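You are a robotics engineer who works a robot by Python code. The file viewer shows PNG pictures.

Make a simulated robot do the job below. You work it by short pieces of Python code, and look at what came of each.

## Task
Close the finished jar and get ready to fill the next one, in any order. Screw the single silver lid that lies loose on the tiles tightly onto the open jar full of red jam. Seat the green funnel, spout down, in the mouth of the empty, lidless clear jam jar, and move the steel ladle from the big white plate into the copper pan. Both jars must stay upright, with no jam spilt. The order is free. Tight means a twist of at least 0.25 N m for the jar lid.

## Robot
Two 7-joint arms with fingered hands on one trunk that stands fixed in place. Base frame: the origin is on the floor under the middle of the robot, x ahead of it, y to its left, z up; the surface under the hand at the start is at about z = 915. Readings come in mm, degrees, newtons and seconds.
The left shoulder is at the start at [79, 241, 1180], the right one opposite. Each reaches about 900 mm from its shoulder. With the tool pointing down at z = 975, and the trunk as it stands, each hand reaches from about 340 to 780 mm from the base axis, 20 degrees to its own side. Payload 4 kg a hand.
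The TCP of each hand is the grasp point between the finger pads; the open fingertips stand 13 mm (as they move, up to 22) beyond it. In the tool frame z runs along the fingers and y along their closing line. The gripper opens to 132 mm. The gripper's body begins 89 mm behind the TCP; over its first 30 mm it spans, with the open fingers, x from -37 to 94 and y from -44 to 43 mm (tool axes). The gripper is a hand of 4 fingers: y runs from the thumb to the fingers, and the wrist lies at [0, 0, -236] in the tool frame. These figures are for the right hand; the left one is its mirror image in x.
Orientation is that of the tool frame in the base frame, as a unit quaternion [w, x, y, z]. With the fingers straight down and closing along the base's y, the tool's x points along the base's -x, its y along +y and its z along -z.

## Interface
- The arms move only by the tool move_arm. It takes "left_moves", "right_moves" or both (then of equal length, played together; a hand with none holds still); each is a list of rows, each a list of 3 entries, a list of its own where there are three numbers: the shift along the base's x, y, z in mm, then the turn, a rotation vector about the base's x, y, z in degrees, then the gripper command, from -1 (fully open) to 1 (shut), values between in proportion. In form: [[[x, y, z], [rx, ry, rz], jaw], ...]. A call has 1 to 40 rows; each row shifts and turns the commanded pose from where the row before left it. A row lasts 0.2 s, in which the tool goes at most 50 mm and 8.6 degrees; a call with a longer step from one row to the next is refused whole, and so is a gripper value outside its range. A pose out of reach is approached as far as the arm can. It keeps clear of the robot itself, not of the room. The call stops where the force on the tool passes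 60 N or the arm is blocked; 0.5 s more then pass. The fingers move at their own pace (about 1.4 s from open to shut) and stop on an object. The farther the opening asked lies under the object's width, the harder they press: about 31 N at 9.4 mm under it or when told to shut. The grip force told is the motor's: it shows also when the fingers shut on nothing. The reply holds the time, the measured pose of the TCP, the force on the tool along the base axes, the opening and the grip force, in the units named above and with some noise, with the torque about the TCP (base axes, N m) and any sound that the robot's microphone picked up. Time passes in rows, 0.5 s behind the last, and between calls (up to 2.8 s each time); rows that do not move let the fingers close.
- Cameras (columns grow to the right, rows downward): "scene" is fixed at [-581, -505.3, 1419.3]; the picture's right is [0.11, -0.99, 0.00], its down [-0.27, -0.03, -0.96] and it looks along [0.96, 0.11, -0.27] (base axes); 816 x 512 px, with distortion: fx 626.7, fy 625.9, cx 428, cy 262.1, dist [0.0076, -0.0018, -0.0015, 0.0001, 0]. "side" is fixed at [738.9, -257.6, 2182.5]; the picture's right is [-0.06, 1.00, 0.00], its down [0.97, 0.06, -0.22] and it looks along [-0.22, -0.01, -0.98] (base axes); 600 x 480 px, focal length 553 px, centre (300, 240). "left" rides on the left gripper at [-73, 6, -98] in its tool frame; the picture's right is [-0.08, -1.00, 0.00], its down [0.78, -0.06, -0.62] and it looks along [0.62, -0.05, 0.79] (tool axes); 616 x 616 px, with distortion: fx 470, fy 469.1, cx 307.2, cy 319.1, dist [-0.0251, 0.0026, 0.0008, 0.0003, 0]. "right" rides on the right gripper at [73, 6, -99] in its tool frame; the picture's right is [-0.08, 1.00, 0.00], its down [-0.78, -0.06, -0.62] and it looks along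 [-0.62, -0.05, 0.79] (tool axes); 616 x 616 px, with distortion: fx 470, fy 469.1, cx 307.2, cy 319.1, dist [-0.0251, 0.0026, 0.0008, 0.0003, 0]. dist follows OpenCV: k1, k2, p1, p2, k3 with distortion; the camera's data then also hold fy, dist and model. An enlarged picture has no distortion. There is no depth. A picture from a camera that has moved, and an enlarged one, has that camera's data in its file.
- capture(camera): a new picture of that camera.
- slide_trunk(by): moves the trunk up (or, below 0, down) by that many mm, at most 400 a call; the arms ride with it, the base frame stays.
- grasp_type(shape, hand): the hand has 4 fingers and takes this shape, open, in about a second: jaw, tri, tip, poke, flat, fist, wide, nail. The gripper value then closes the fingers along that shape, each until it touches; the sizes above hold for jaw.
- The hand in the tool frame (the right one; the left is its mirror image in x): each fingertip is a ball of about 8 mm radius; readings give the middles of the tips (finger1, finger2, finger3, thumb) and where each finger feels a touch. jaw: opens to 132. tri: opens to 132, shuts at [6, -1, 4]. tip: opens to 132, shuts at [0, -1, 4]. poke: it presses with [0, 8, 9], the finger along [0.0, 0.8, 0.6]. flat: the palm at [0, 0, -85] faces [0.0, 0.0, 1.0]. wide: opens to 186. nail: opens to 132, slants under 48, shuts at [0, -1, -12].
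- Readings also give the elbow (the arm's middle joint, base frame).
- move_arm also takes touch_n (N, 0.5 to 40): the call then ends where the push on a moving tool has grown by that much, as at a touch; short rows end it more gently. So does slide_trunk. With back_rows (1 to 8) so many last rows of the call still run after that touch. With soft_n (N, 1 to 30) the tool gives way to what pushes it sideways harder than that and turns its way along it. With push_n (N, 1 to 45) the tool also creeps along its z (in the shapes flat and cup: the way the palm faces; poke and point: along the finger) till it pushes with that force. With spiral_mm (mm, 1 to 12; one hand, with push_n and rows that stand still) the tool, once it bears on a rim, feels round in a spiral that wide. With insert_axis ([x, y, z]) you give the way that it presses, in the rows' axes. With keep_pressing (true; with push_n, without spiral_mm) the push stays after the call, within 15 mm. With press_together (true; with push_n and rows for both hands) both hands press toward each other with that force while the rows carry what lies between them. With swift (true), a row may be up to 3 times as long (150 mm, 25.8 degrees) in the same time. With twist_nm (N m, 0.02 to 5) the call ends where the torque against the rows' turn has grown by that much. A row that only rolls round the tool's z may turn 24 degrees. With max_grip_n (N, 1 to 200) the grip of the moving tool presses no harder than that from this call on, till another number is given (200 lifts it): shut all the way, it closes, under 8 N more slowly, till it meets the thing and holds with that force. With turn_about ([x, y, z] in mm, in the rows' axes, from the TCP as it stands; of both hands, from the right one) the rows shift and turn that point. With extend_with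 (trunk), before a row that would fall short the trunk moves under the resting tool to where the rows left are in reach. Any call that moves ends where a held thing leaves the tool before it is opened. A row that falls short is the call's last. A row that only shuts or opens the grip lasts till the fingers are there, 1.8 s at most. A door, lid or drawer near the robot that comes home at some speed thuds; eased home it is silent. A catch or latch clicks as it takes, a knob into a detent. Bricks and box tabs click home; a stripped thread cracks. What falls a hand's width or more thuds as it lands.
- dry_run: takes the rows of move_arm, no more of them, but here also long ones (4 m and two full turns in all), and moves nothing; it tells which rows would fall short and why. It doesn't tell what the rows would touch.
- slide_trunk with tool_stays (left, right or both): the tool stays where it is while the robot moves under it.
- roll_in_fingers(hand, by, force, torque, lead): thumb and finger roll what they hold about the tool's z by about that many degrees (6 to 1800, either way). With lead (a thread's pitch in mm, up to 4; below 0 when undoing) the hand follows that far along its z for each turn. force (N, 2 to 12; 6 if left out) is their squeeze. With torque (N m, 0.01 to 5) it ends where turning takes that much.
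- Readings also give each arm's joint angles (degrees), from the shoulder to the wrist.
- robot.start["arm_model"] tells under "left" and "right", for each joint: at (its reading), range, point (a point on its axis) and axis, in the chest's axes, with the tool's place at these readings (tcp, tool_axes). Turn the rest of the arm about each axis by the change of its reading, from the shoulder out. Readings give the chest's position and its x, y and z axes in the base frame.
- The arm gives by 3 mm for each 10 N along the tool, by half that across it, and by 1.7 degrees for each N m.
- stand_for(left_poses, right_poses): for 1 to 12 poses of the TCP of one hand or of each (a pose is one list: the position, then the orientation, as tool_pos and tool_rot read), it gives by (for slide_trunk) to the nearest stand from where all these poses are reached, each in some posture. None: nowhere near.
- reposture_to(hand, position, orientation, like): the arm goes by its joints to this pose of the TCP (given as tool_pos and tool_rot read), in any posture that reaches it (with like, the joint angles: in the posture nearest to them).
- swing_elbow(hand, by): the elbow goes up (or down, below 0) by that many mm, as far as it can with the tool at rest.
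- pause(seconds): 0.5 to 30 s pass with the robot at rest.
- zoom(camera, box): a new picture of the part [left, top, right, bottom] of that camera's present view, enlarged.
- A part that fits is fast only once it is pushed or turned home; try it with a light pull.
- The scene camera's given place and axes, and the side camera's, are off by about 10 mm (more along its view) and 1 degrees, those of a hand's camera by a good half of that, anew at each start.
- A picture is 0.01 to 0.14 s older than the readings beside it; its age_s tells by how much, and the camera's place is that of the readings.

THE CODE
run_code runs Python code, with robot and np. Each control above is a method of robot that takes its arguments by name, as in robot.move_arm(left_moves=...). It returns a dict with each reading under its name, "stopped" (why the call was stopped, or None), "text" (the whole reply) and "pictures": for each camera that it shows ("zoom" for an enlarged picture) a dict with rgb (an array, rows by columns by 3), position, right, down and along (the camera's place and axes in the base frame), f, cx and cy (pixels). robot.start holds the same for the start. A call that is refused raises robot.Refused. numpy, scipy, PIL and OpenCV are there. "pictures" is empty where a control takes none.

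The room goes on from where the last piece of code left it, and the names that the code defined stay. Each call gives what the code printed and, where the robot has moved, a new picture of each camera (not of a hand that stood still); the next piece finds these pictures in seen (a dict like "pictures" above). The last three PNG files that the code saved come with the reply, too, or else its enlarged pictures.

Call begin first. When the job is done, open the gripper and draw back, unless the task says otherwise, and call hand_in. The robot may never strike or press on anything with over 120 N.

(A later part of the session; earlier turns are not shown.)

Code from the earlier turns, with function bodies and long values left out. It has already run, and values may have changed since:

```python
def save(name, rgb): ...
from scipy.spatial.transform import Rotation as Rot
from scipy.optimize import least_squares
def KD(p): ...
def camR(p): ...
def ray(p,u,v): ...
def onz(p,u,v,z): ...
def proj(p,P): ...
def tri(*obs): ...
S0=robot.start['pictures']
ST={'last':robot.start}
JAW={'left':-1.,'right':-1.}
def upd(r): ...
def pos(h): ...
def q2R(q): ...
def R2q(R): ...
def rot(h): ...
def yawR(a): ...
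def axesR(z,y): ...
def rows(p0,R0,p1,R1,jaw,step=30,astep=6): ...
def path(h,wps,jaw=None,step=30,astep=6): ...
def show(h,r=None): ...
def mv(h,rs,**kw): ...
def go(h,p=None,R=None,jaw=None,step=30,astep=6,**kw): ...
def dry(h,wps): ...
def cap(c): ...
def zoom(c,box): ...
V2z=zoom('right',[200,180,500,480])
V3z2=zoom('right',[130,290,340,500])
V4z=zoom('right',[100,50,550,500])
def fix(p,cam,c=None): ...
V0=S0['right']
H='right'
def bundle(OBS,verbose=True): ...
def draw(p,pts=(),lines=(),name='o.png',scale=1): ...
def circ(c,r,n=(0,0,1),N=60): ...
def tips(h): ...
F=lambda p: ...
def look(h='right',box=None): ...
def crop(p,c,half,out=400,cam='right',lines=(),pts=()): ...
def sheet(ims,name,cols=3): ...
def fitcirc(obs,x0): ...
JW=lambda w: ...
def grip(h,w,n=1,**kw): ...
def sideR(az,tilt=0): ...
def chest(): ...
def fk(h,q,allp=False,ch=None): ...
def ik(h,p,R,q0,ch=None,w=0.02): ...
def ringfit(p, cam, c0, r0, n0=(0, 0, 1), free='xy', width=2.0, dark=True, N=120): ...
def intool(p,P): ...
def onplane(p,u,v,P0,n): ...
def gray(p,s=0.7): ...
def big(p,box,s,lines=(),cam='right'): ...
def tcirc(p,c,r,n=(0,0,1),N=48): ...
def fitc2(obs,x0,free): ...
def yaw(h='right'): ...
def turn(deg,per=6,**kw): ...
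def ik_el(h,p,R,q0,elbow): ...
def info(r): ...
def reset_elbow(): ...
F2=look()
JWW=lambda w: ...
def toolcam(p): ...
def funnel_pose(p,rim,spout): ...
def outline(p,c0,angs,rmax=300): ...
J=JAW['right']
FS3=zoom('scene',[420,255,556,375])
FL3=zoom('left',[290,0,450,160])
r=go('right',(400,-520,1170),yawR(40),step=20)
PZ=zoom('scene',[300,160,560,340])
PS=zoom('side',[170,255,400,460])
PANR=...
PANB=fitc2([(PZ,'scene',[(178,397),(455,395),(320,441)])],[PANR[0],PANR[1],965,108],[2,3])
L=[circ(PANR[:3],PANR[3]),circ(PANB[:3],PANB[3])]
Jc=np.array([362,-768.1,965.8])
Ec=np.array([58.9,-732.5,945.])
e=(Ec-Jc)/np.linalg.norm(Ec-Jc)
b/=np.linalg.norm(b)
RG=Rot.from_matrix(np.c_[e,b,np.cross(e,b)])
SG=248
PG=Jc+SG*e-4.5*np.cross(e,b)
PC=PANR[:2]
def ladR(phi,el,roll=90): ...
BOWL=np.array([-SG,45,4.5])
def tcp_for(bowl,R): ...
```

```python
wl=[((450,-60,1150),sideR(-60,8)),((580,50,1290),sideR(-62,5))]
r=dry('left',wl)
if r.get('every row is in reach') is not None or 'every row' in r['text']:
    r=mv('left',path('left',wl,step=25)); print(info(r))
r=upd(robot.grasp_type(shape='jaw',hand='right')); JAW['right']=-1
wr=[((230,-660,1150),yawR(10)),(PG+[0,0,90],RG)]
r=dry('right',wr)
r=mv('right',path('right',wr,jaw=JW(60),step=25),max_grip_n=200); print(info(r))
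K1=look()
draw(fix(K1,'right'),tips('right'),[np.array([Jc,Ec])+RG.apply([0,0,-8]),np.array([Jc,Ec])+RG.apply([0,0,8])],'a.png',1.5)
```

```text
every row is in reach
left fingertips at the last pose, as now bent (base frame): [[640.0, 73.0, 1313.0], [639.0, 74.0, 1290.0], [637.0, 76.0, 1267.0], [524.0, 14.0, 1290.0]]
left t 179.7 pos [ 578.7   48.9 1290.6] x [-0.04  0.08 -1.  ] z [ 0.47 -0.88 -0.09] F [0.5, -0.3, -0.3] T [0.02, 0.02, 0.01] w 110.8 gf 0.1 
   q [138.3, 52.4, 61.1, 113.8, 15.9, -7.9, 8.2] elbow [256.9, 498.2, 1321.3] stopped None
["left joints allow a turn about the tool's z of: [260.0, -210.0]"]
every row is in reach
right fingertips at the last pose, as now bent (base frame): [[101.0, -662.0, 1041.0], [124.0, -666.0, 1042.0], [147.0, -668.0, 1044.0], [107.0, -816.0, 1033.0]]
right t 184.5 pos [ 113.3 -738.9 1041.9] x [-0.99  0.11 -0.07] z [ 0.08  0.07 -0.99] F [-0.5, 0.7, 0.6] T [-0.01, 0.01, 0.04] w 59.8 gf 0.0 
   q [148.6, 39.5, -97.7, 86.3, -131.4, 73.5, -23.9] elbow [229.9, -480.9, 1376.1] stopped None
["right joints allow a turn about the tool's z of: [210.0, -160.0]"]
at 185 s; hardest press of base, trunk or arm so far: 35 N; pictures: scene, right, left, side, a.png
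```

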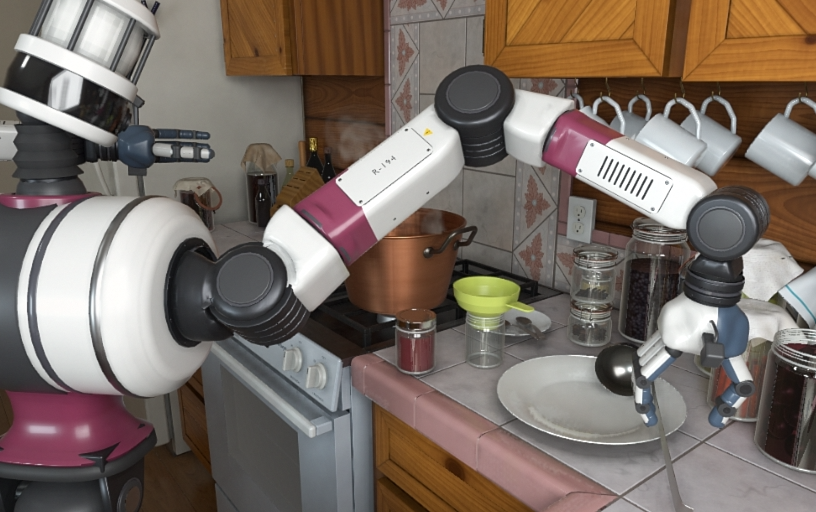

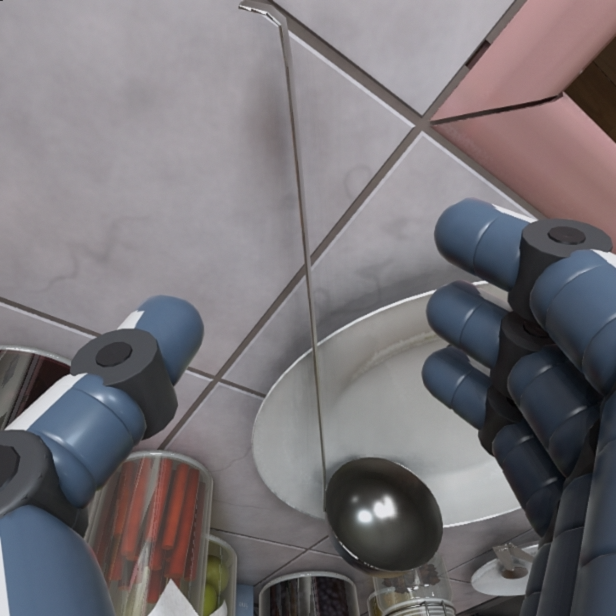

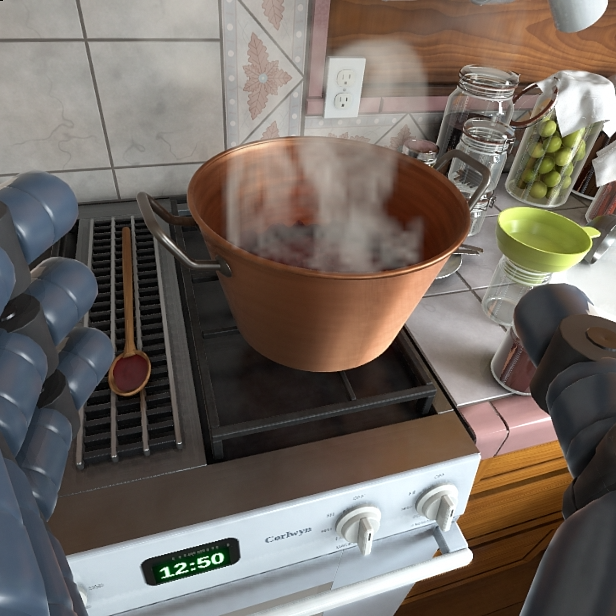

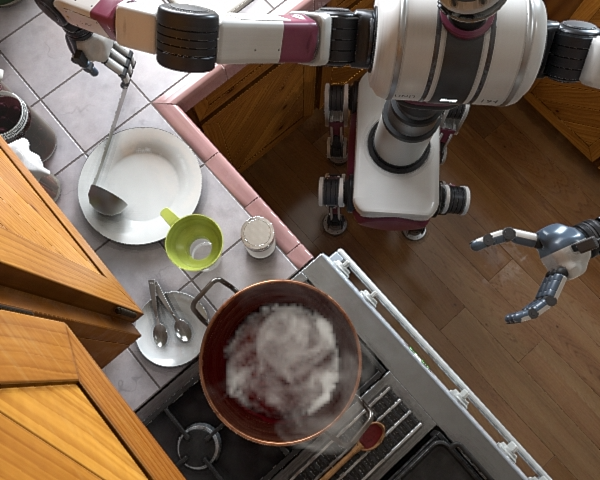

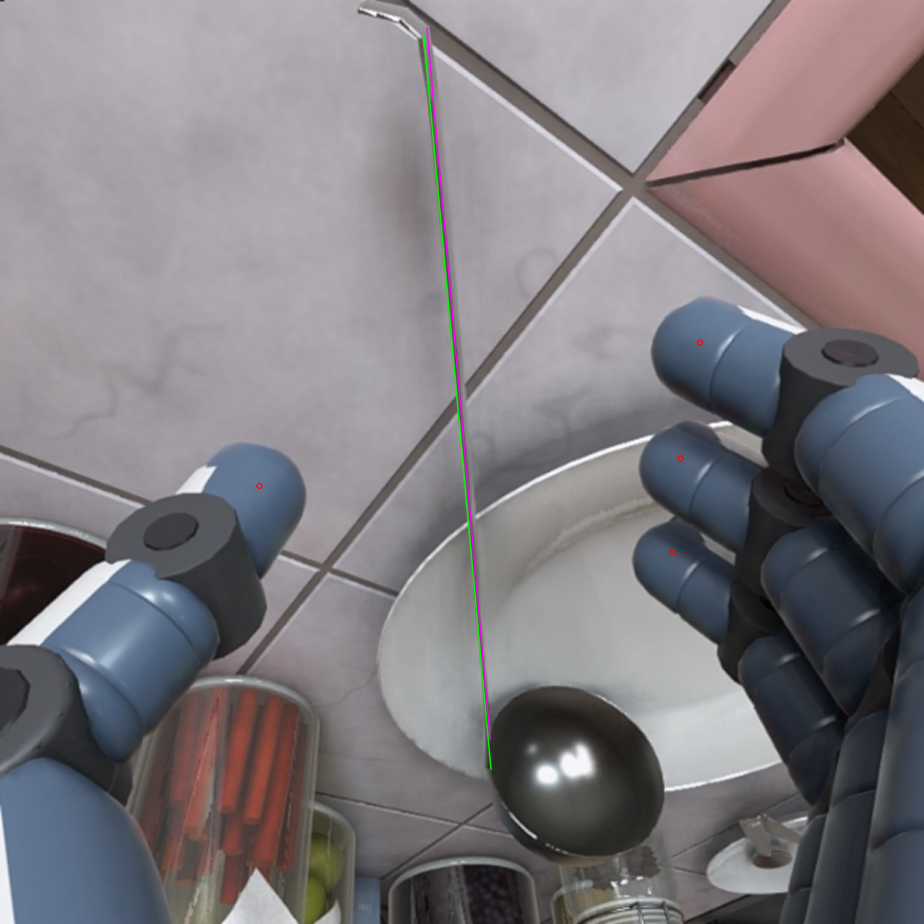

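```python
r=go('right',PG+[-2,-1.5,30],RG,jaw=JW(40),step=15)
r=go('right',PG,RG,step=5,touch_n=2.5)
K2=look(); print(pos('right')-PG,ST['last']['right_fingertips'])
draw(fix(K2,'right'),tips('right'),[np.array([Jc+RG.apply([0,0,-6.8]),Ec+RG.apply([0,0,-10.6])]),np.array([Jc+RG.apply([0,0,6.8]),Ec+RG.apply([0,0,10.6])])],'a.png',1.5)
KS=zoom('scene',[590,400,770,512]); draw(fix(KS,'scene'),tips('right'),[np.array([Jc,Ec])],'b.png')
```

```text
right t 186.3 pos [ 115.2 -742.1  984.4] x [-0.99  0.11 -0.07] z [ 0.08  0.06 -1.  ] F [0.6, 0.2, 0.1] T [0.05, -0.05, -0.04] w 38.6 gf 0.2 
   q [145.7, 43.3, -92.0, 88.1, -128.3, 66.6, -25.8] elbow [223.7, -502.2, 1353.5] stopped None
right t 188.1 pos [ 115.2 -739.   954.3] x [-0.99  0.11 -0.07] z [ 0.08  0.06 -1.  ] F [0.1, -0.3, 0.8] T [-0.01, 0.0, 0.0] w 38.9 gf 0.0 
   q [145.0, 45.2, -88.6, 89.3, -127.6, 62.3, -26.5] elbow [222.9, -505.0, 1345.8] stopped None
[-0.82  0.62  0.89] [[22.7, 28.4, 4.3], [0.3, 28.5, 5.4], [-22.1, 27.4, 5.7], [-0.6, -29.3, 4.4]]
at 189 s; hardest press of base, trunk or arm so far: 35 N; pictures: scene, right, side, a.png, b.png
```

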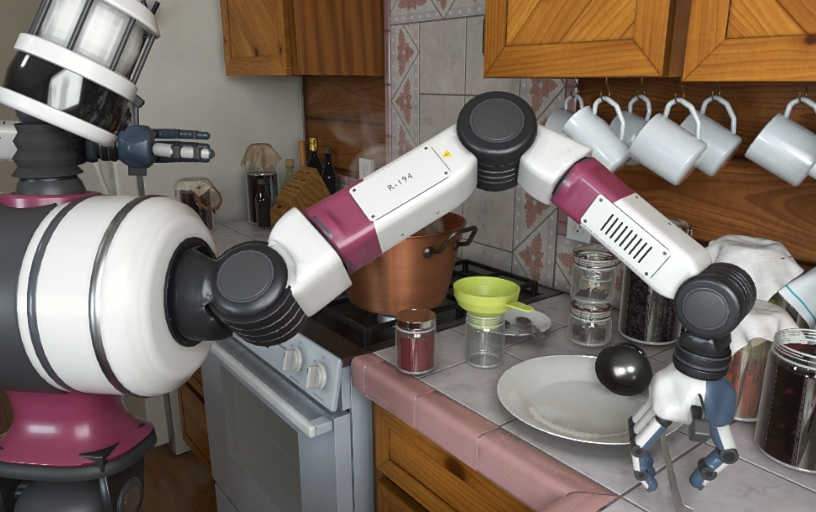

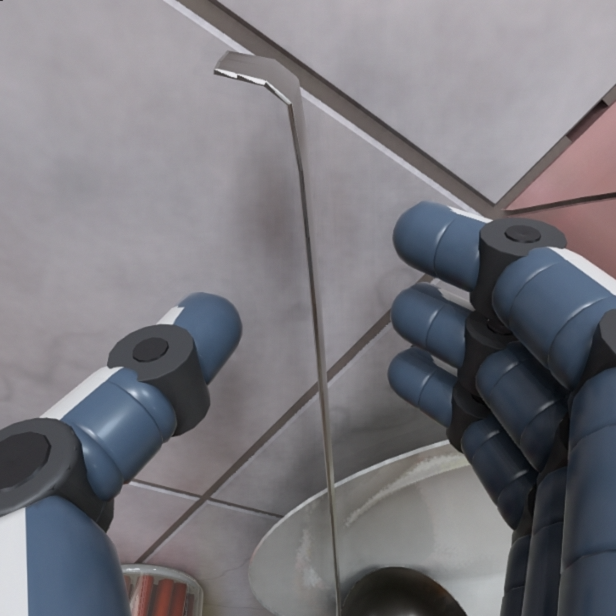

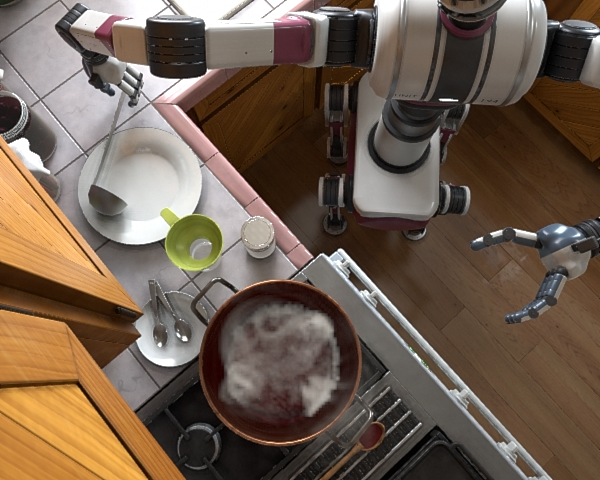

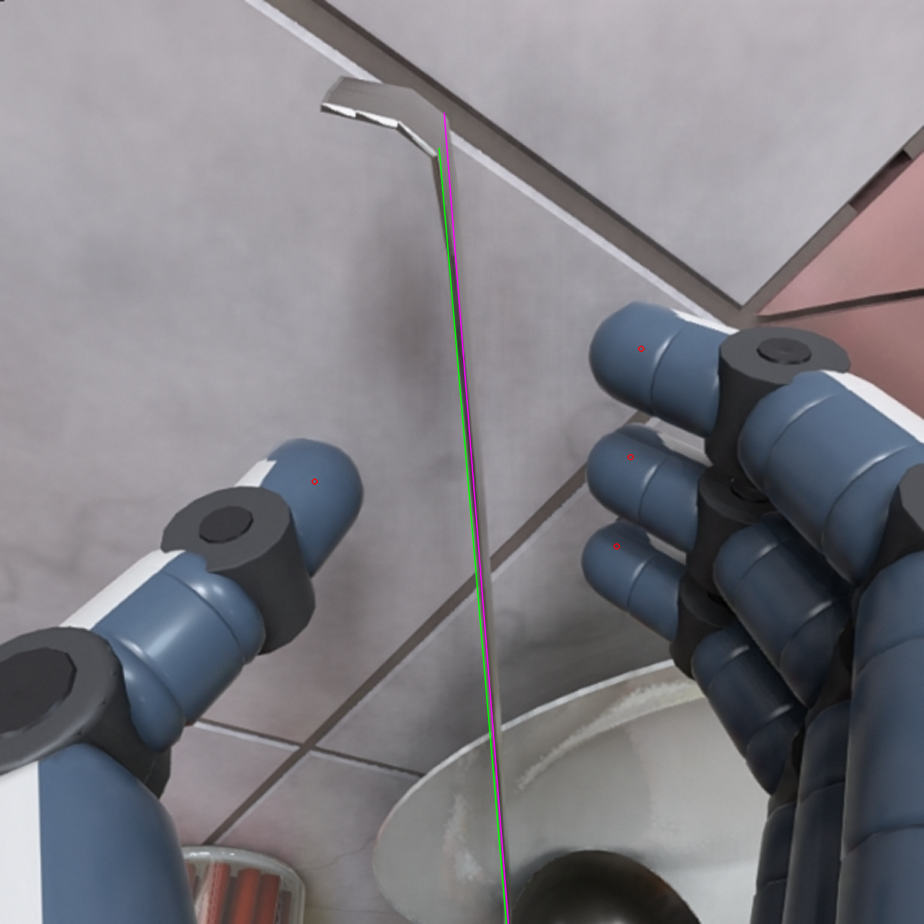

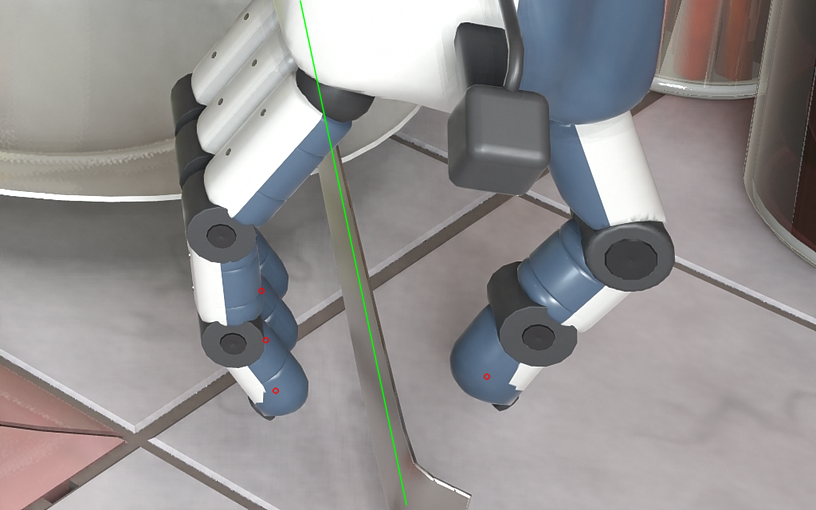

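```python
r=mv('right',[[[0,0,-1.2],[0,0,0],JW(14)]]*2)
r=mv('right',[[[0,0,0],[0,0,0],1.0]]*4); print(r['right_fingertips'])
K3=look()
r=mv('right',[[[0,0,3],[0,0,0],1.0]]*7)
upd(robot.pause(seconds=1.0))
K4=look(); print(ST['last']['right_mean force'],ST['last']['right_torque'],ST['last']['right_fingertips'],ST['last'].get('right_touch'))
save('a.png',K3['rgb']); KS=zoom('scene',[560,310,816,512]); save('b.png',KS['rgb'])
```

```text
right t 189.5 pos [ 116.  -739.   950.6] x [-0.99  0.11 -0.07] z [ 0.08  0.06 -1.  ] F [-0.3, 0.9, 0.0] T [-0.04, -0.01, -0.01] w 16.9 gf 5.9 
   q [144.9, 45.5, -88.2, 89.4, -127.4, 62.0, -26.6] elbow [222.5, -506.6, 1345.3] stopped None
right t 191.5 pos [ 116.  -738.9  950.6] x [-0.99  0.11 -0.07] z [ 0.08  0.06 -1.  ] F [-0.2, 0.2, 0.3] T [0.01, -0.04, 0.07] w 0.0 gf 31.2 
   q [144.9, 45.5, -88.2, 89.3, -127.4, 62.0, -26.7] elbow [222.5, -506.6, 1345.3] stopped None
    {'right_touch': [[22.5, 1.3, 4.5], [0.1, 0.9, 4.9], [-22.8, 1.9, 4.9], [-0.3, -0.7, 2.5]]}
[[22.9, 5.9, 5.7], [-0.1, 7.1, 5.3], [-23.1, 6.8, 4.9], [0.1, -7.0, 2.9]]
right t 193.7 pos [ 115.  -738.4  971.7] x [-0.99  0.12 -0.06] z [ 0.07  0.06 -1.  ] F [-0.3, -0.1, -0.5] T [-0.03, 0.17, 0.04] w 0.0 gf 31.3 
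   q [145.0, 43.6, -90.3, 89.4, -127.8, 64.4, -25.8] elbow [227.2, -500.7, 1352.1] stopped None
    {'right_touch': [[22.9, 1.7, 2.6], [0.3, 1.7, 4.1], [-23.0, 2.6, 5.0], [-0.1, -0.7, 2.8]]}
[0.09, -0.24, -0.67] [0.03, 0.15, -0.01] [[22.5, 6.1, 3.6], [-0.1, 7.1, 5.3], [-23.1, 6.8, 4.9], [0.1, -7.0, 2.9]] [[22.5, 1.0, 3.3], [0.6, 0.4, 4.3], [-22.8, 2.3, 5.2], [-0.5, -0.9, 2.9]]
at 195 s; hardest press of base, trunk or arm so far: 35 N; pictures: scene, right, side, a.png, b.png
```

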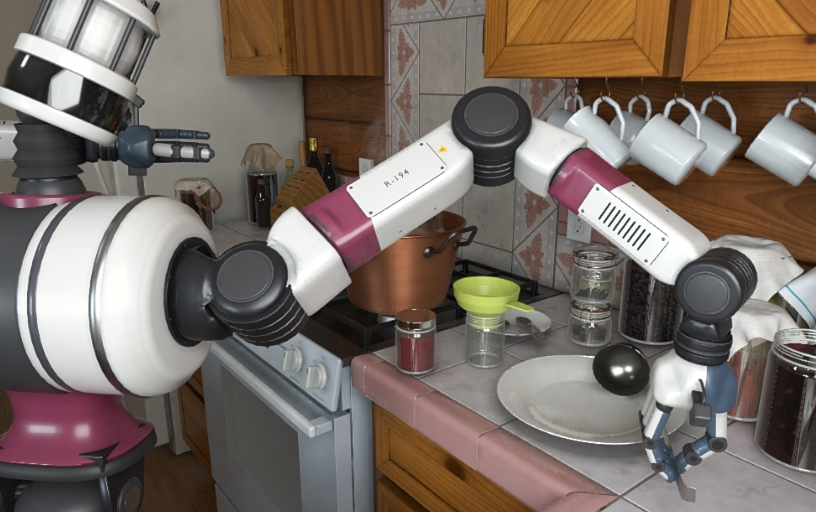

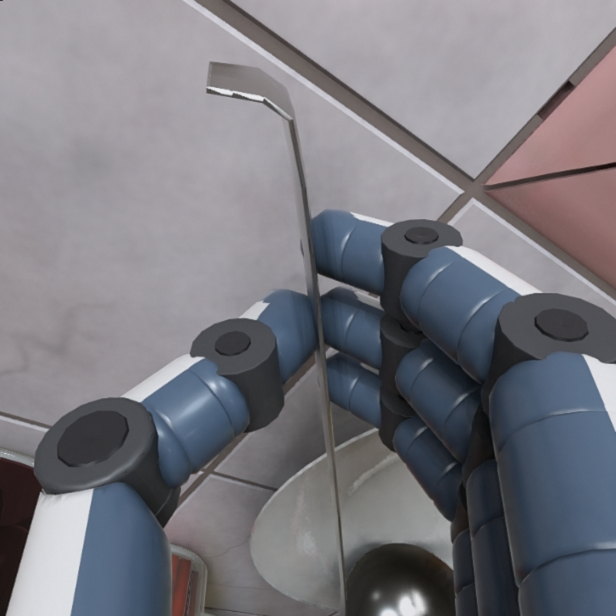

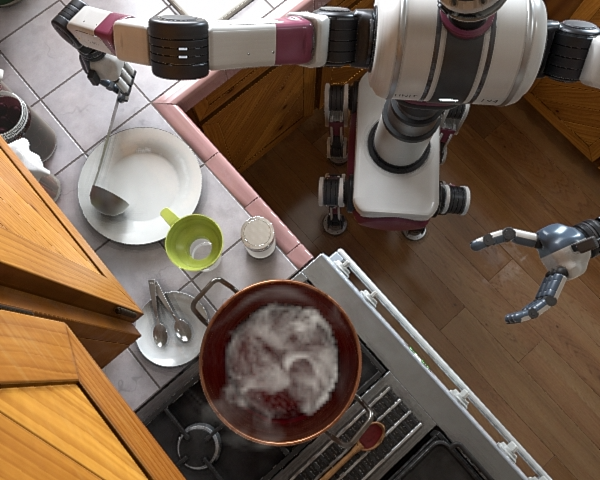

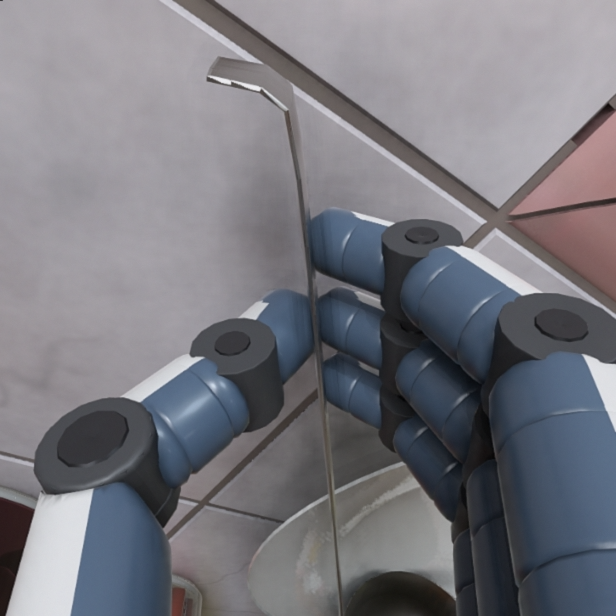

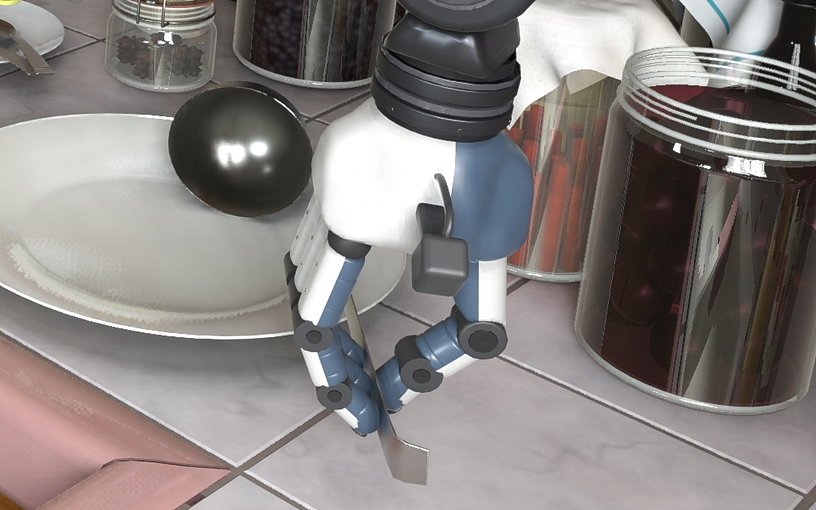

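```python
for i in range(2):
    r=mv('right',[[[0,0,3],[0,0,0],1.0]]*4)
    upd(robot.pause(seconds=1.5)); print(ST['last']['right_mean force'],ST['last']['right_torque'],ST['last']['right_fingertips'],ST['last'].get('right_touch'))
K5=look()
KS=zoom('scene',[560,310,816,512]); save('b.png',KS['rgb'])
```

```text
right t 196.3 pos [ 115.3 -738.2  983.5] x [-0.99  0.12 -0.06] z [ 0.07  0.06 -1.  ] F [-1.6, -0.2, -1.8] T [0.0, 0.27, 0.04] w 0.0 gf 30.8 
   q [145.1, 42.6, -91.6, 89.2, -128.2, 66.0, -25.5] elbow [229.9, -497.2, 1355.0] stopped None
    {'right_touch': [[23.0, 0.5, 3.1], [-0.8, 2.2, 4.6], [-23.6, 1.8, 4.1], [0.3, -1.0, 4.2]]}
[0.07, 0.14, -1.44] [-0.03, 0.27, -0.01] [[22.5, 6.1, 3.6], [-0.1, 7.1, 5.3], [-23.1, 6.8, 4.9], [0.1, -7.0, 2.9]] [[23.1, 0.5, 3.7], [0.4, 2.4, 3.7], [-23.1, 2.9, 4.1], [-0.3, -0.9, 4.4]]
right t 198.9 pos [ 116.1 -738.5  995.3] x [-0.99  0.12 -0.07] z [ 0.08  0.06 -1.  ] F [-0.2, 0.6, -2.4] T [0.01, 0.26, -0.01] w 0.0 gf 31.3 
   q [145.7, 42.0, -93.0, 88.8, -128.4, 67.8, -25.4] elbow [230.1, -492.8, 1360.9] stopped None
    {'right_touch': [[22.5, 1.6, 3.0], [-0.1, 2.0, 3.6], [-22.8, 1.7, 3.9], [-0.1, -0.8, 4.5]]}
[-0.2, 0.1, -1.52] [0.04, 0.32, 0.06] [[22.5, 6.1, 3.6], [-0.1, 7.1, 5.3], [-23.1, 6.8, 4.9], [0.1, -7.0, 2.9]] [[23.0, 1.1, 4.0], [-0.4, 2.6, 3.8], [-23.1, 1.6, 4.1], [0.4, -1.6, 4.4]]
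at 201 s; hardest press of base, trunk or arm so far: 35 N; pictures: scene, right, side, b.png
```

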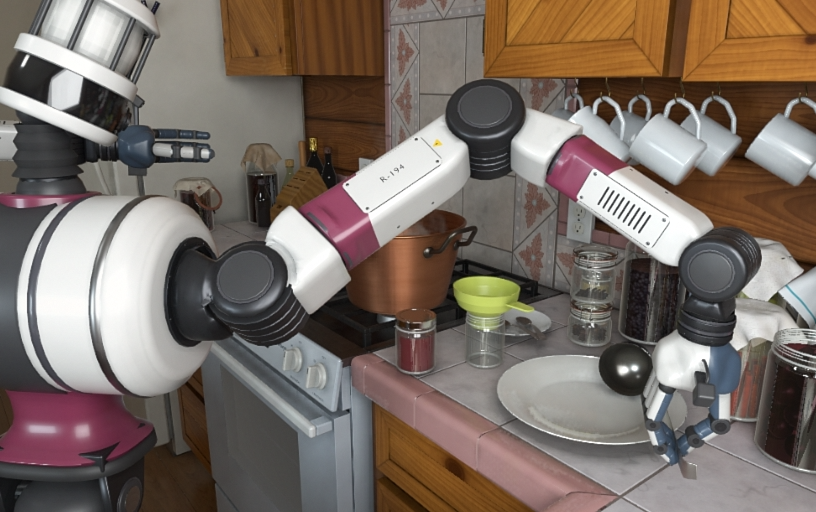

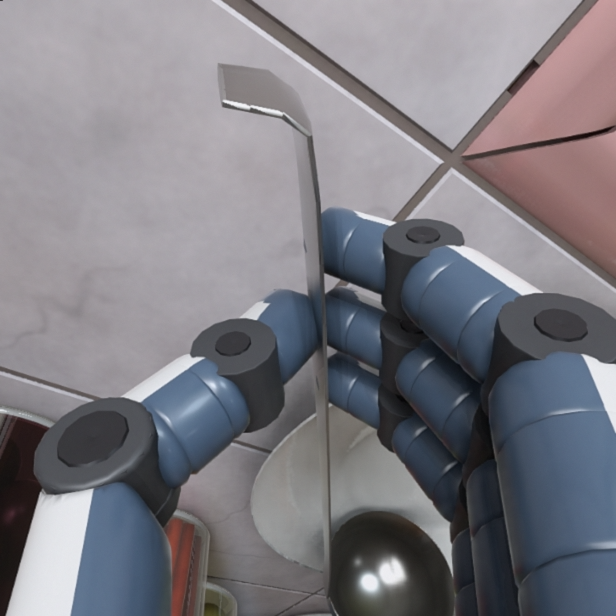

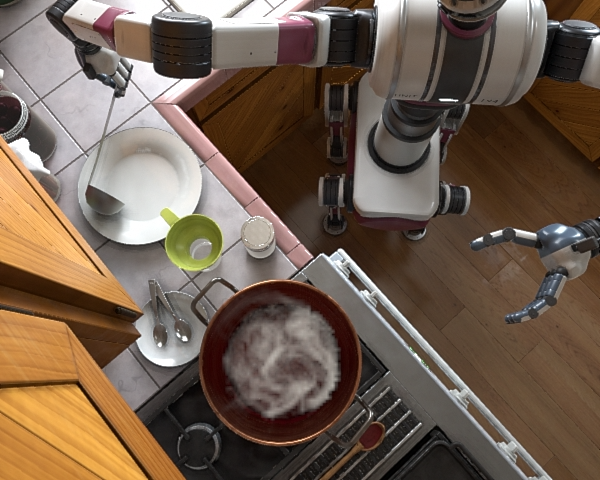

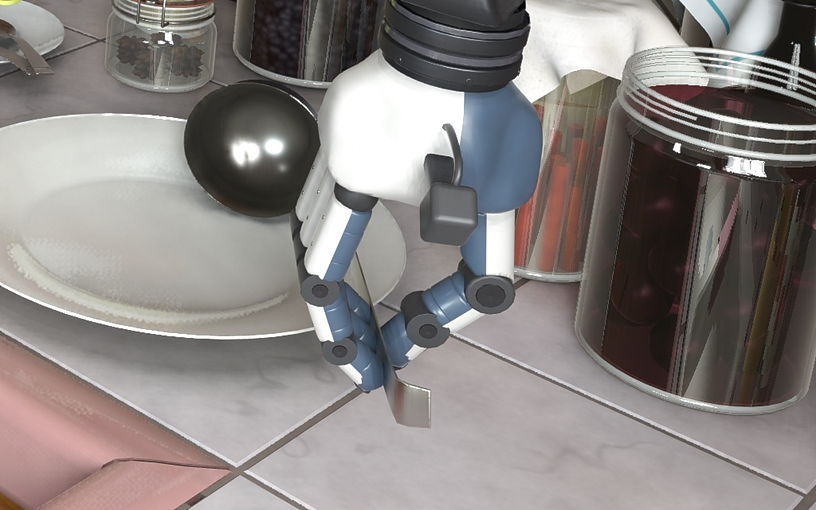

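```python
L0=Rot.from_matrix(np.c_[e,b,np.cross(e,b)])
toL=lambda P:L0.inv().apply(np.array(P,float)-Jc)
# bowl rim circle in the untouched state
def fitbowl():
    obs=[(fix(V3z2,H),[(245,420),(350,334),(480,450),(380,531),(290,349),(440,374)]),(fix(V2z,H),[(110,345),(170,301),(282,385),(205,425),(135,398),(240,320)]),(fix(F2,H),[(14,125),(50,110),(178,205),(140,220),(60,190)])]
    def res(x):
        n=np.array([1,x[4],x[5]]);out=[]
        for q,uvs in obs:
            C=proj(q,circ(x[:3],x[3],n,720)); s=np.linalg.norm(x[:3]-q['position'])/q['f']
            for uv in uvs:
                i=np.argmin(np.linalg.norm(C[:-1]-uv,axis=1)); t=C[i+1]-C[i]; t/=np.linalg.norm(t); d=np.array(uv)-C[i]; out.append((t[0]*d[1]-t[1]*d[0])*s)
        return np.array(out)
    s=least_squares(res,[367,-723,969,45,0.2,0.0]); print(s.x,np.sqrt(np.mean(s.fun**2))); return s.x
bw=fitbowl(); nb=np.array([1,bw[4],bw[5]]); nb/=np.linalg.norm(nb)
LM={'tipT':toL([50.2,-745,953.3]),'tipB':toL([51.2,-743.7,932]),'bendT':toL([58.35,-733.2,955.7]),'bendB':toL([59.4,-731.9,934.4]),'jT':toL([361.15,-768.9,972.6]),'bowl':toL(bw[:3])}
NB=L0.inv().apply(nb); print(LM,NB)
def ladle_fit(obs,p0,R0):
    def res(x):
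        R=Rot.from_rotvec(x[3:]/100)*R0; out=[]
        for q,k,uv,w in obs:
            P=p0+x[:3]+R.apply(LM[k]); out+=list(w*(proj(q,P)[0]-uv)*np.linalg.norm(P-q['position'])/q['f'])
        return np.r_[out,0.01*x]
    s=least_squares(res,np.zeros(6)); print('res',s.fun[:-6].round(1)); return p0+s.x[:3],Rot.from_rotvec(s.x[3:]/100)*R0
def ladle_lines(p,R):
    g=lambda k:p+R.apply(LM[k])
    return [np.array([g('jT'),g('bendT'),g('tipT'),g('tipB'),g('bendB'),p+R.apply([0,0,6.8])]),circ(g('bowl'),bw[3],R.apply(NB))]
KD_=zoom('side',[50,50,250,230])
qk,qs=fix(K5,H),fix(KS,'scene')
lp,lR=ladle_fit([(qk,'bendT',(309,135),1),(qk,'tipT',(223,103),1),(qk,'tipB',(219,64),1),(qk,'jT',(329,597),.5),(qs,'tipT',(430,390),.5),(qs,'tipB',(431,427),.5),(qs,'bendT',(393,372),.5),(qs,'bowl',(254,150),.5)],Jc,L0)
t,R=K5['tool']; print('bowl',lp+lR.apply(LM['bowl']),'rel rot (tool axes)',np.degrees((R.inv()*lR).as_rotvec()),'tips in ladle',lR.inv().apply(tips('right')-lp))
draw(qk,[],ladle_lines(lp,lR),'a.png'); draw(qs,[],ladle_lines(lp,lR),'b.png'); draw(fix(KD_,'side'),[],ladle_lines(lp,lR),'c.png')
```

```text
[ 377.19 -726.21  972.28   44.81   -0.37   -0.  ] 0.8888662049266457
{'tipT': array([312.49, -12.78,  -9.69]), 'tipB': array([313.1 , -12.87,  11.66]), 'bendT': array([305.63,  -0.  , -10.73]), 'bendB': array([306.19,  -0.09,  10.62]), 'jT': array([ 0.29, -0.41, -6.88]), 'bowl': array([-10.61,  43.68,  -2.71])} [-0.97 -0.24  0.05]
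res [ 0.8  1.4  0.4  0.7 -0.6 -1.5 -0.1  0.1 -0.1 -0.9 -0.1  1.2  0.9  1.  -0.2 -0.2]
bowl [ 376.44 -730.55  973.78] rel rot (tool axes) [10.67  8.75  0.75] tips in ladle [[269.38   7.66   9.23]
 [246.23   8.19   6.47]
 [223.55   7.8    2.63]
 [246.4   -6.11   6.76]]
at 201 s; hardest press of base, trunk or arm so far: 35 N; pictures: a.png, b.png, c.png
```

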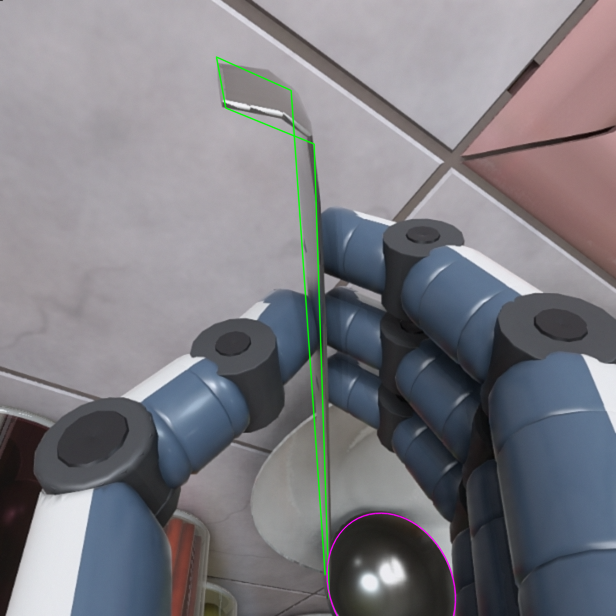

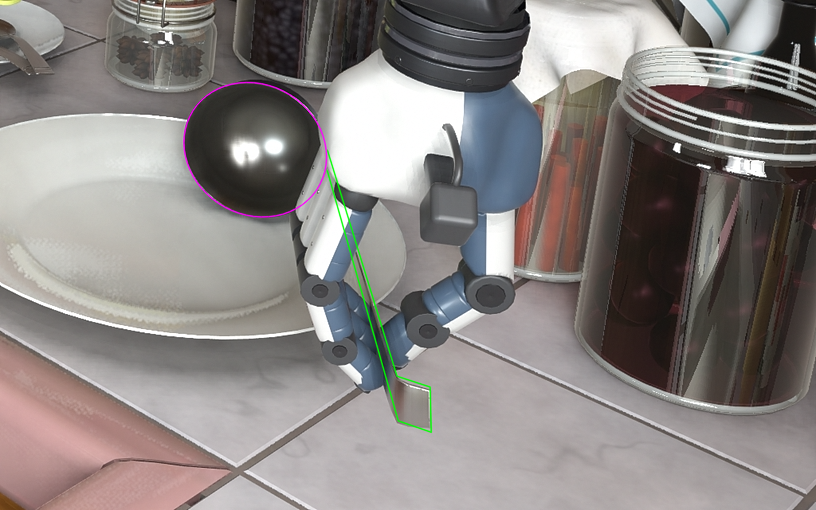

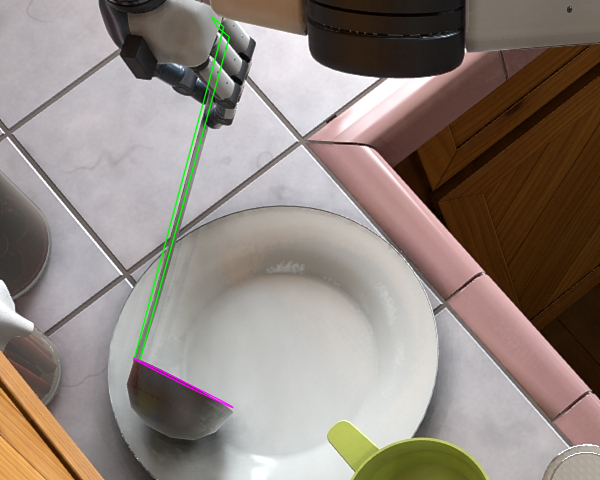

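```python
BOWL=np.array([-246-10.6,43.7,4.5-2.7])
def plan(keys,q,verbose=True,n=6):
    out=[]
    for (b0,*a0),(b1,*a1) in zip(keys[:-1],keys[1:]):
        for s in np.arange(1,n+1)/n:
            bb=np.array(b0,float)*(1-s)+np.array(b1,float)*s; a=np.array(a0,float)*(1-s)+np.array(a1,float)*s
            R=ladR(*a); p=tcp_for(bb,R); q,err=ik('right',p,R,q,w=0.05); out.append((p,R,q,err))
        P=fk('right',q,True)[2]; cam=p+R.apply([94,0,-105]); end=p+R.apply([66,-10,0])
        if verbose: print(a,'tcp',p.round(0),'q',q.round(0),'err',round(max(o[3] for o in out[-n:]),1),'el',P[3].round(0),'wr',P[5].round(0),'cab',round(1159-max(v[0]-v[1] for v in (cam,end,P[5]+[40,-40,0]))))
    return out
B0=(377,-726,972)
keys=[(B0,173,-4,0),(B0,185,30,-15),(B0,200,60,-40),((350,-670,1080),230,70,-50),((370,-520,1140),290,75,-25),((470,-350,1190),370,75,10),((600,-290,1205),465,62,80),((730,-315,1205),490,55,90),((730,-315,1007),495,52,90)]
o=plan(keys,np.array([145.,45,-88,89,-127,62,-26]))
```

```text
[185.  30. -15.] tcp [ 166. -786. 1112.] q [ 124.   23.  -94.   85. -140.   60.  -19.] err 0.0 el [ 345. -406. 1325.] wr [ 274. -716. 1309.] cab 89
[200.  60. -40.] tcp [ 291. -792. 1209.] q [ 114.    1.  -93.   97. -143.   29.  -31.] err 0.0 el [ 405. -278. 1285.] wr [ 387. -595. 1300.] cab 83
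[230.  70. -50.] tcp [ 335. -729. 1333.] q [ 163.  -10.  -70.  118. -164.  -12.  -63.] err 0.0 el [ 226. -210. 1490.] wr [ 288. -504. 1385.] cab 84
[290.  75. -25.] tcp [ 423. -551. 1393.] q [ 170.  -23.  -52.  125. -164.  -21.  -73.] err 79.9 el [ 188. -130. 1487.] wr [ 337. -391. 1383.] cab 163
[370.  75.  10.] tcp [ 533. -295. 1436.] q [ 170.  -23.  -16.  134. -164.  -79.  -73.] err 158.3 el [ 196. -116. 1478.] wr [ 383. -255. 1262.] cab 327
[465.  62.  80.] tcp [ 550. -140. 1412.] q [ 170.  -23.    6.  132. -164.  -91.  -99.] err 157.9 el [ 196. -105. 1474.] wr [ 388. -154. 1225.] cab 519
[490.  55.  90.] tcp [ 611. -176. 1390.] q [ 170.  -23.    3.  125. -164.  -78. -103.] err 142.9 el [ 196. -107. 1474.] wr [ 418. -157. 1252.] cab 437
[495.  52.  90.] tcp [ 593. -180. 1182.] q [ 155.  -23.    7.  140. -164.  -92. -110.] err 137.8 el [ 270. -105. 1432.] wr [ 349. -166. 1130.] cab 455
at 201 s; hardest press of base, trunk or arm so far: 35 N; pictures: none, as the robot has not moved
```

```python
r=mv('right',[[[0,0,-4],[0,0,0],1.0]]*9)
print(r['right_torque'])
r=mv('right',[[[0,0,-1.5],[0,0,0],1.0]]*5,touch_n=2.5)
upd(robot.pause(seconds=0.6)); print(ST['last']['right_mean force'],ST['last']['right_torque'],pos('right'))
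KS=zoom('scene',[560,310,816,512]); save('b.png',KS['rgb'])
PL=fitc2([(V3z2,H,[(117,250),(150,130),(230,52),(330,2),(135,345),(240,452),(550,530)]),(V4z,H,[(266,260),(330,95),(440,15),(300,390),(480,449)]),(F2,H,[(488,40),(440,210),(330,298),(240,314),(100,268)]),(V2z,H,[(15,225),(100,55),(605,190),(300,459)])],[345,-668,947,146],[0,1,2,3])
```

```text
right t 203.2 pos [ 116.8 -738.5  959.2] x [-0.99  0.12 -0.07] z [ 0.08  0.06 -0.99] F [-1.0, 0.5, 0.2] T [0.0, -0.18, 0.2] w 0.0 gf 31.1 
   q [144.9, 44.8, -89.3, 89.2, -127.3, 63.6, -26.3] elbow [224.8, -501.0, 1343.4] stopped None
    {'right_touch': [[22.4, 1.2, 4.9], [0.6, 0.8, 4.7], [-23.1, 0.7, 3.1], [0.2, -0.5, 2.9]]}
[0.0, -0.18, 0.2]
right t 204.6 pos [ 114.6 -737.9  953.3] x [-0.99  0.12 -0.07] z [ 0.08  0.06 -0.99] F [0.0, 0.3, 0.2] T [-0.03, -0.2, 0.21] w 0.0 gf 31.0 
   q [144.8, 45.4, -88.8, 89.4, -126.9, 62.7, -26.8] elbow [225.1, -505.4, 1345.3] stopped None
    {'right_touch': [[23.1, 1.0, 5.1], [-0.5, 1.1, 3.8], [-23.1, 1.1, 2.9], [1.1, -1.3, 4.0]]}
[-0.81, 0.47, 0.44] [-0.04, -0.25, 0.2] [ 114.6 -737.8  953.3]
[ 337.66 -666.95  945.45  146.32] rms 2.61
at 205 s; hardest press of base, trunk or arm so far: 35 N; pictures: scene, right, side, b.png
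```

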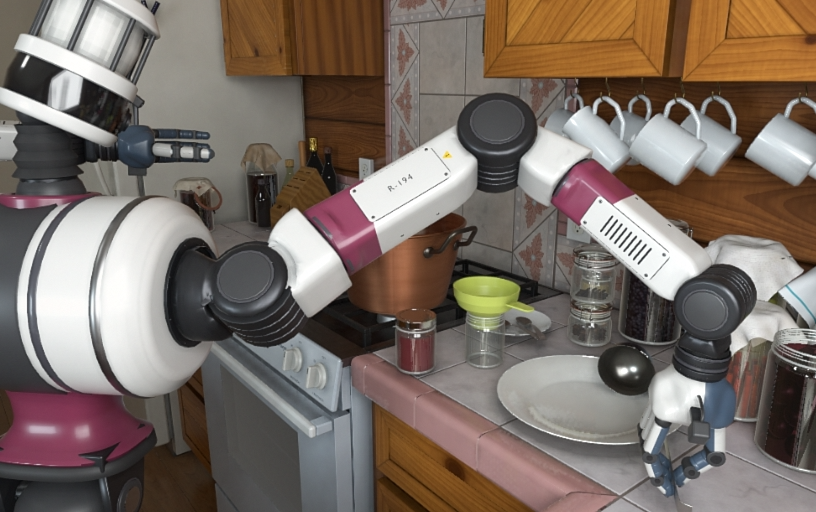

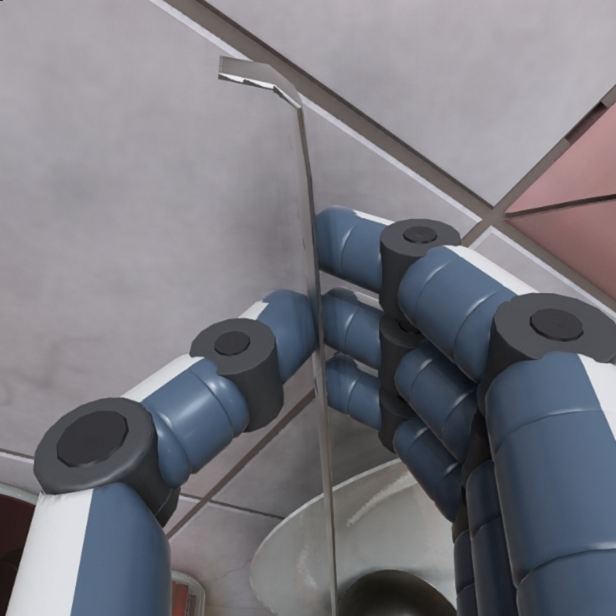

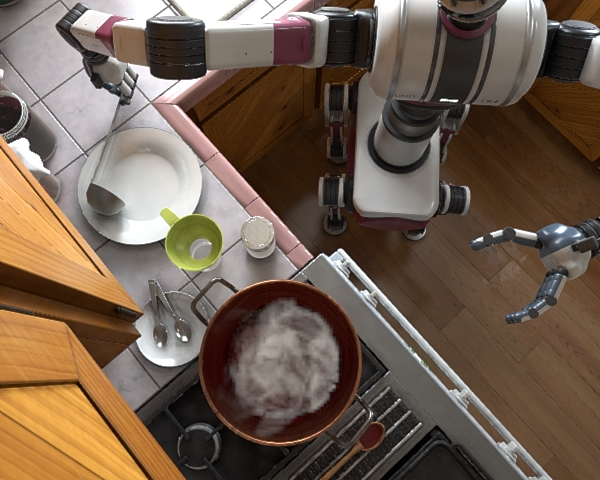

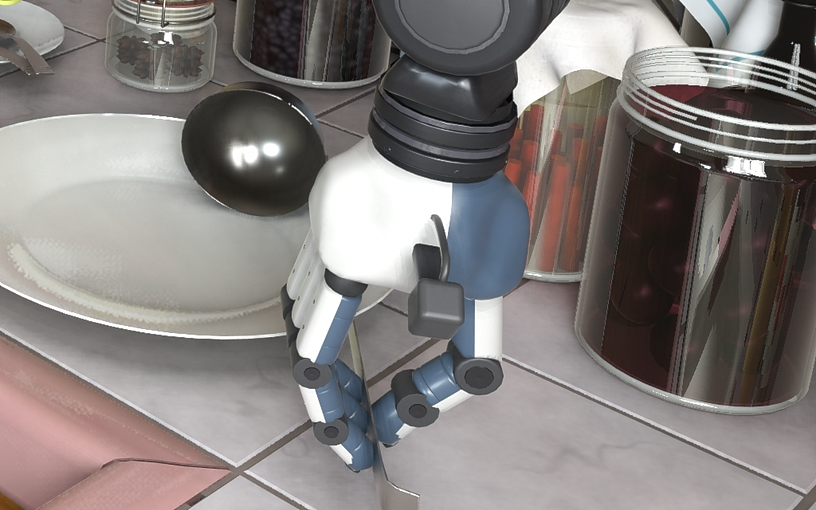

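```python
r=mv('right',[[[0,0,-1],[0,0,0],1.0]]*4,touch_n=1.5)
r=grip('right',8,2)
r=grip('right',36,2)
r=mv('right',[[[-0.5,-0.5,8],[0,0,0],JAW['right']]]*8)
K6=look(); KS=zoom('scene',[560,310,816,512]); KD_=zoom('side',[50,50,250,230])
draw(fix(K6,H),[],ladle_lines(Jc,L0),'a.png',1.5); draw(fix(KS,'scene'),[],ladle_lines(Jc,L0),'b.png'); draw(fix(KD_,'side'),[],ladle_lines(Jc,L0)+[circ(PL[:3],PL[3])],'c.png')
```

```text
right t 206.6 pos [ 115.9 -737.4  947.7] x [-0.99  0.12 -0.07] z [ 0.08  0.06 -0.99] F [-1.4, 0.3, 0.5] T [-0.03, -0.22, 0.17] w 0.0 gf 31.1 
   q [145.8, 45.6, -88.2, 89.4, -127.8, 61.6, -26.2] elbow [221.6, -509.2, 1344.6] stopped None
    {'right_touch': [[22.7, 1.6, 4.7], [-0.3, 0.9, 4.2], [-23.6, 1.2, 3.4], [0.9, -1.2, 3.7]]}
right t 207.7 pos [ 115.9 -737.4  947.7] x [-0.99  0.12 -0.06] z [ 0.07  0.06 -1.  ] F [-0.3, -0.1, -0.6] T [-0.03, 0.02, 0.01] w 7.1 gf 0.0 
   q [145.4, 45.4, -88.1, 89.5, -127.9, 61.5, -25.9] elbow [221.6, -504.9, 1342.5] stopped None
   tips [[22.7, 11.7, 5.5], [-0.3, 10.1, 5.2], [-22.9, 11.2, 4.5], [-0.4, -12.0, 4.2]]
right t 208.7 pos [ 115.9 -737.4  947.7] x [-0.99  0.12 -0.06] z [ 0.07  0.06 -1.  ] F [-0.5, -0.2, 0.4] T [-0.03, 0.03, 0.01] w 35.7 gf 0.1 
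   q [145.4, 45.4, -88.1, 89.5, -128.0, 61.5, -25.9] elbow [221.6, -504.9, 1342.5] stopped None
   tips [[23.3, 26.5, 6.1], [0.0, 26.3, 5.0], [-22.8, 26.1, 5.1], [-0.5, -28.7, 3.0]]
right t 210.7 pos [ 111.6 -741.8 1012.9] x [-0.99  0.12 -0.06] z [ 0.07  0.06 -1.  ] F [0.4, -0.4, -0.9] T [0.02, 0.01, -0.01] w 36.0 gf 0.1 
   q [147.1, 41.6, -95.4, 87.2, -129.6, 70.1, -24.9] elbow [227.1, -490.6, 1361.9] stopped None
at 211 s; hardest press of base, trunk or arm so far: 35 N; pictures: scene, right, side, a.png, b.png, c.png
```

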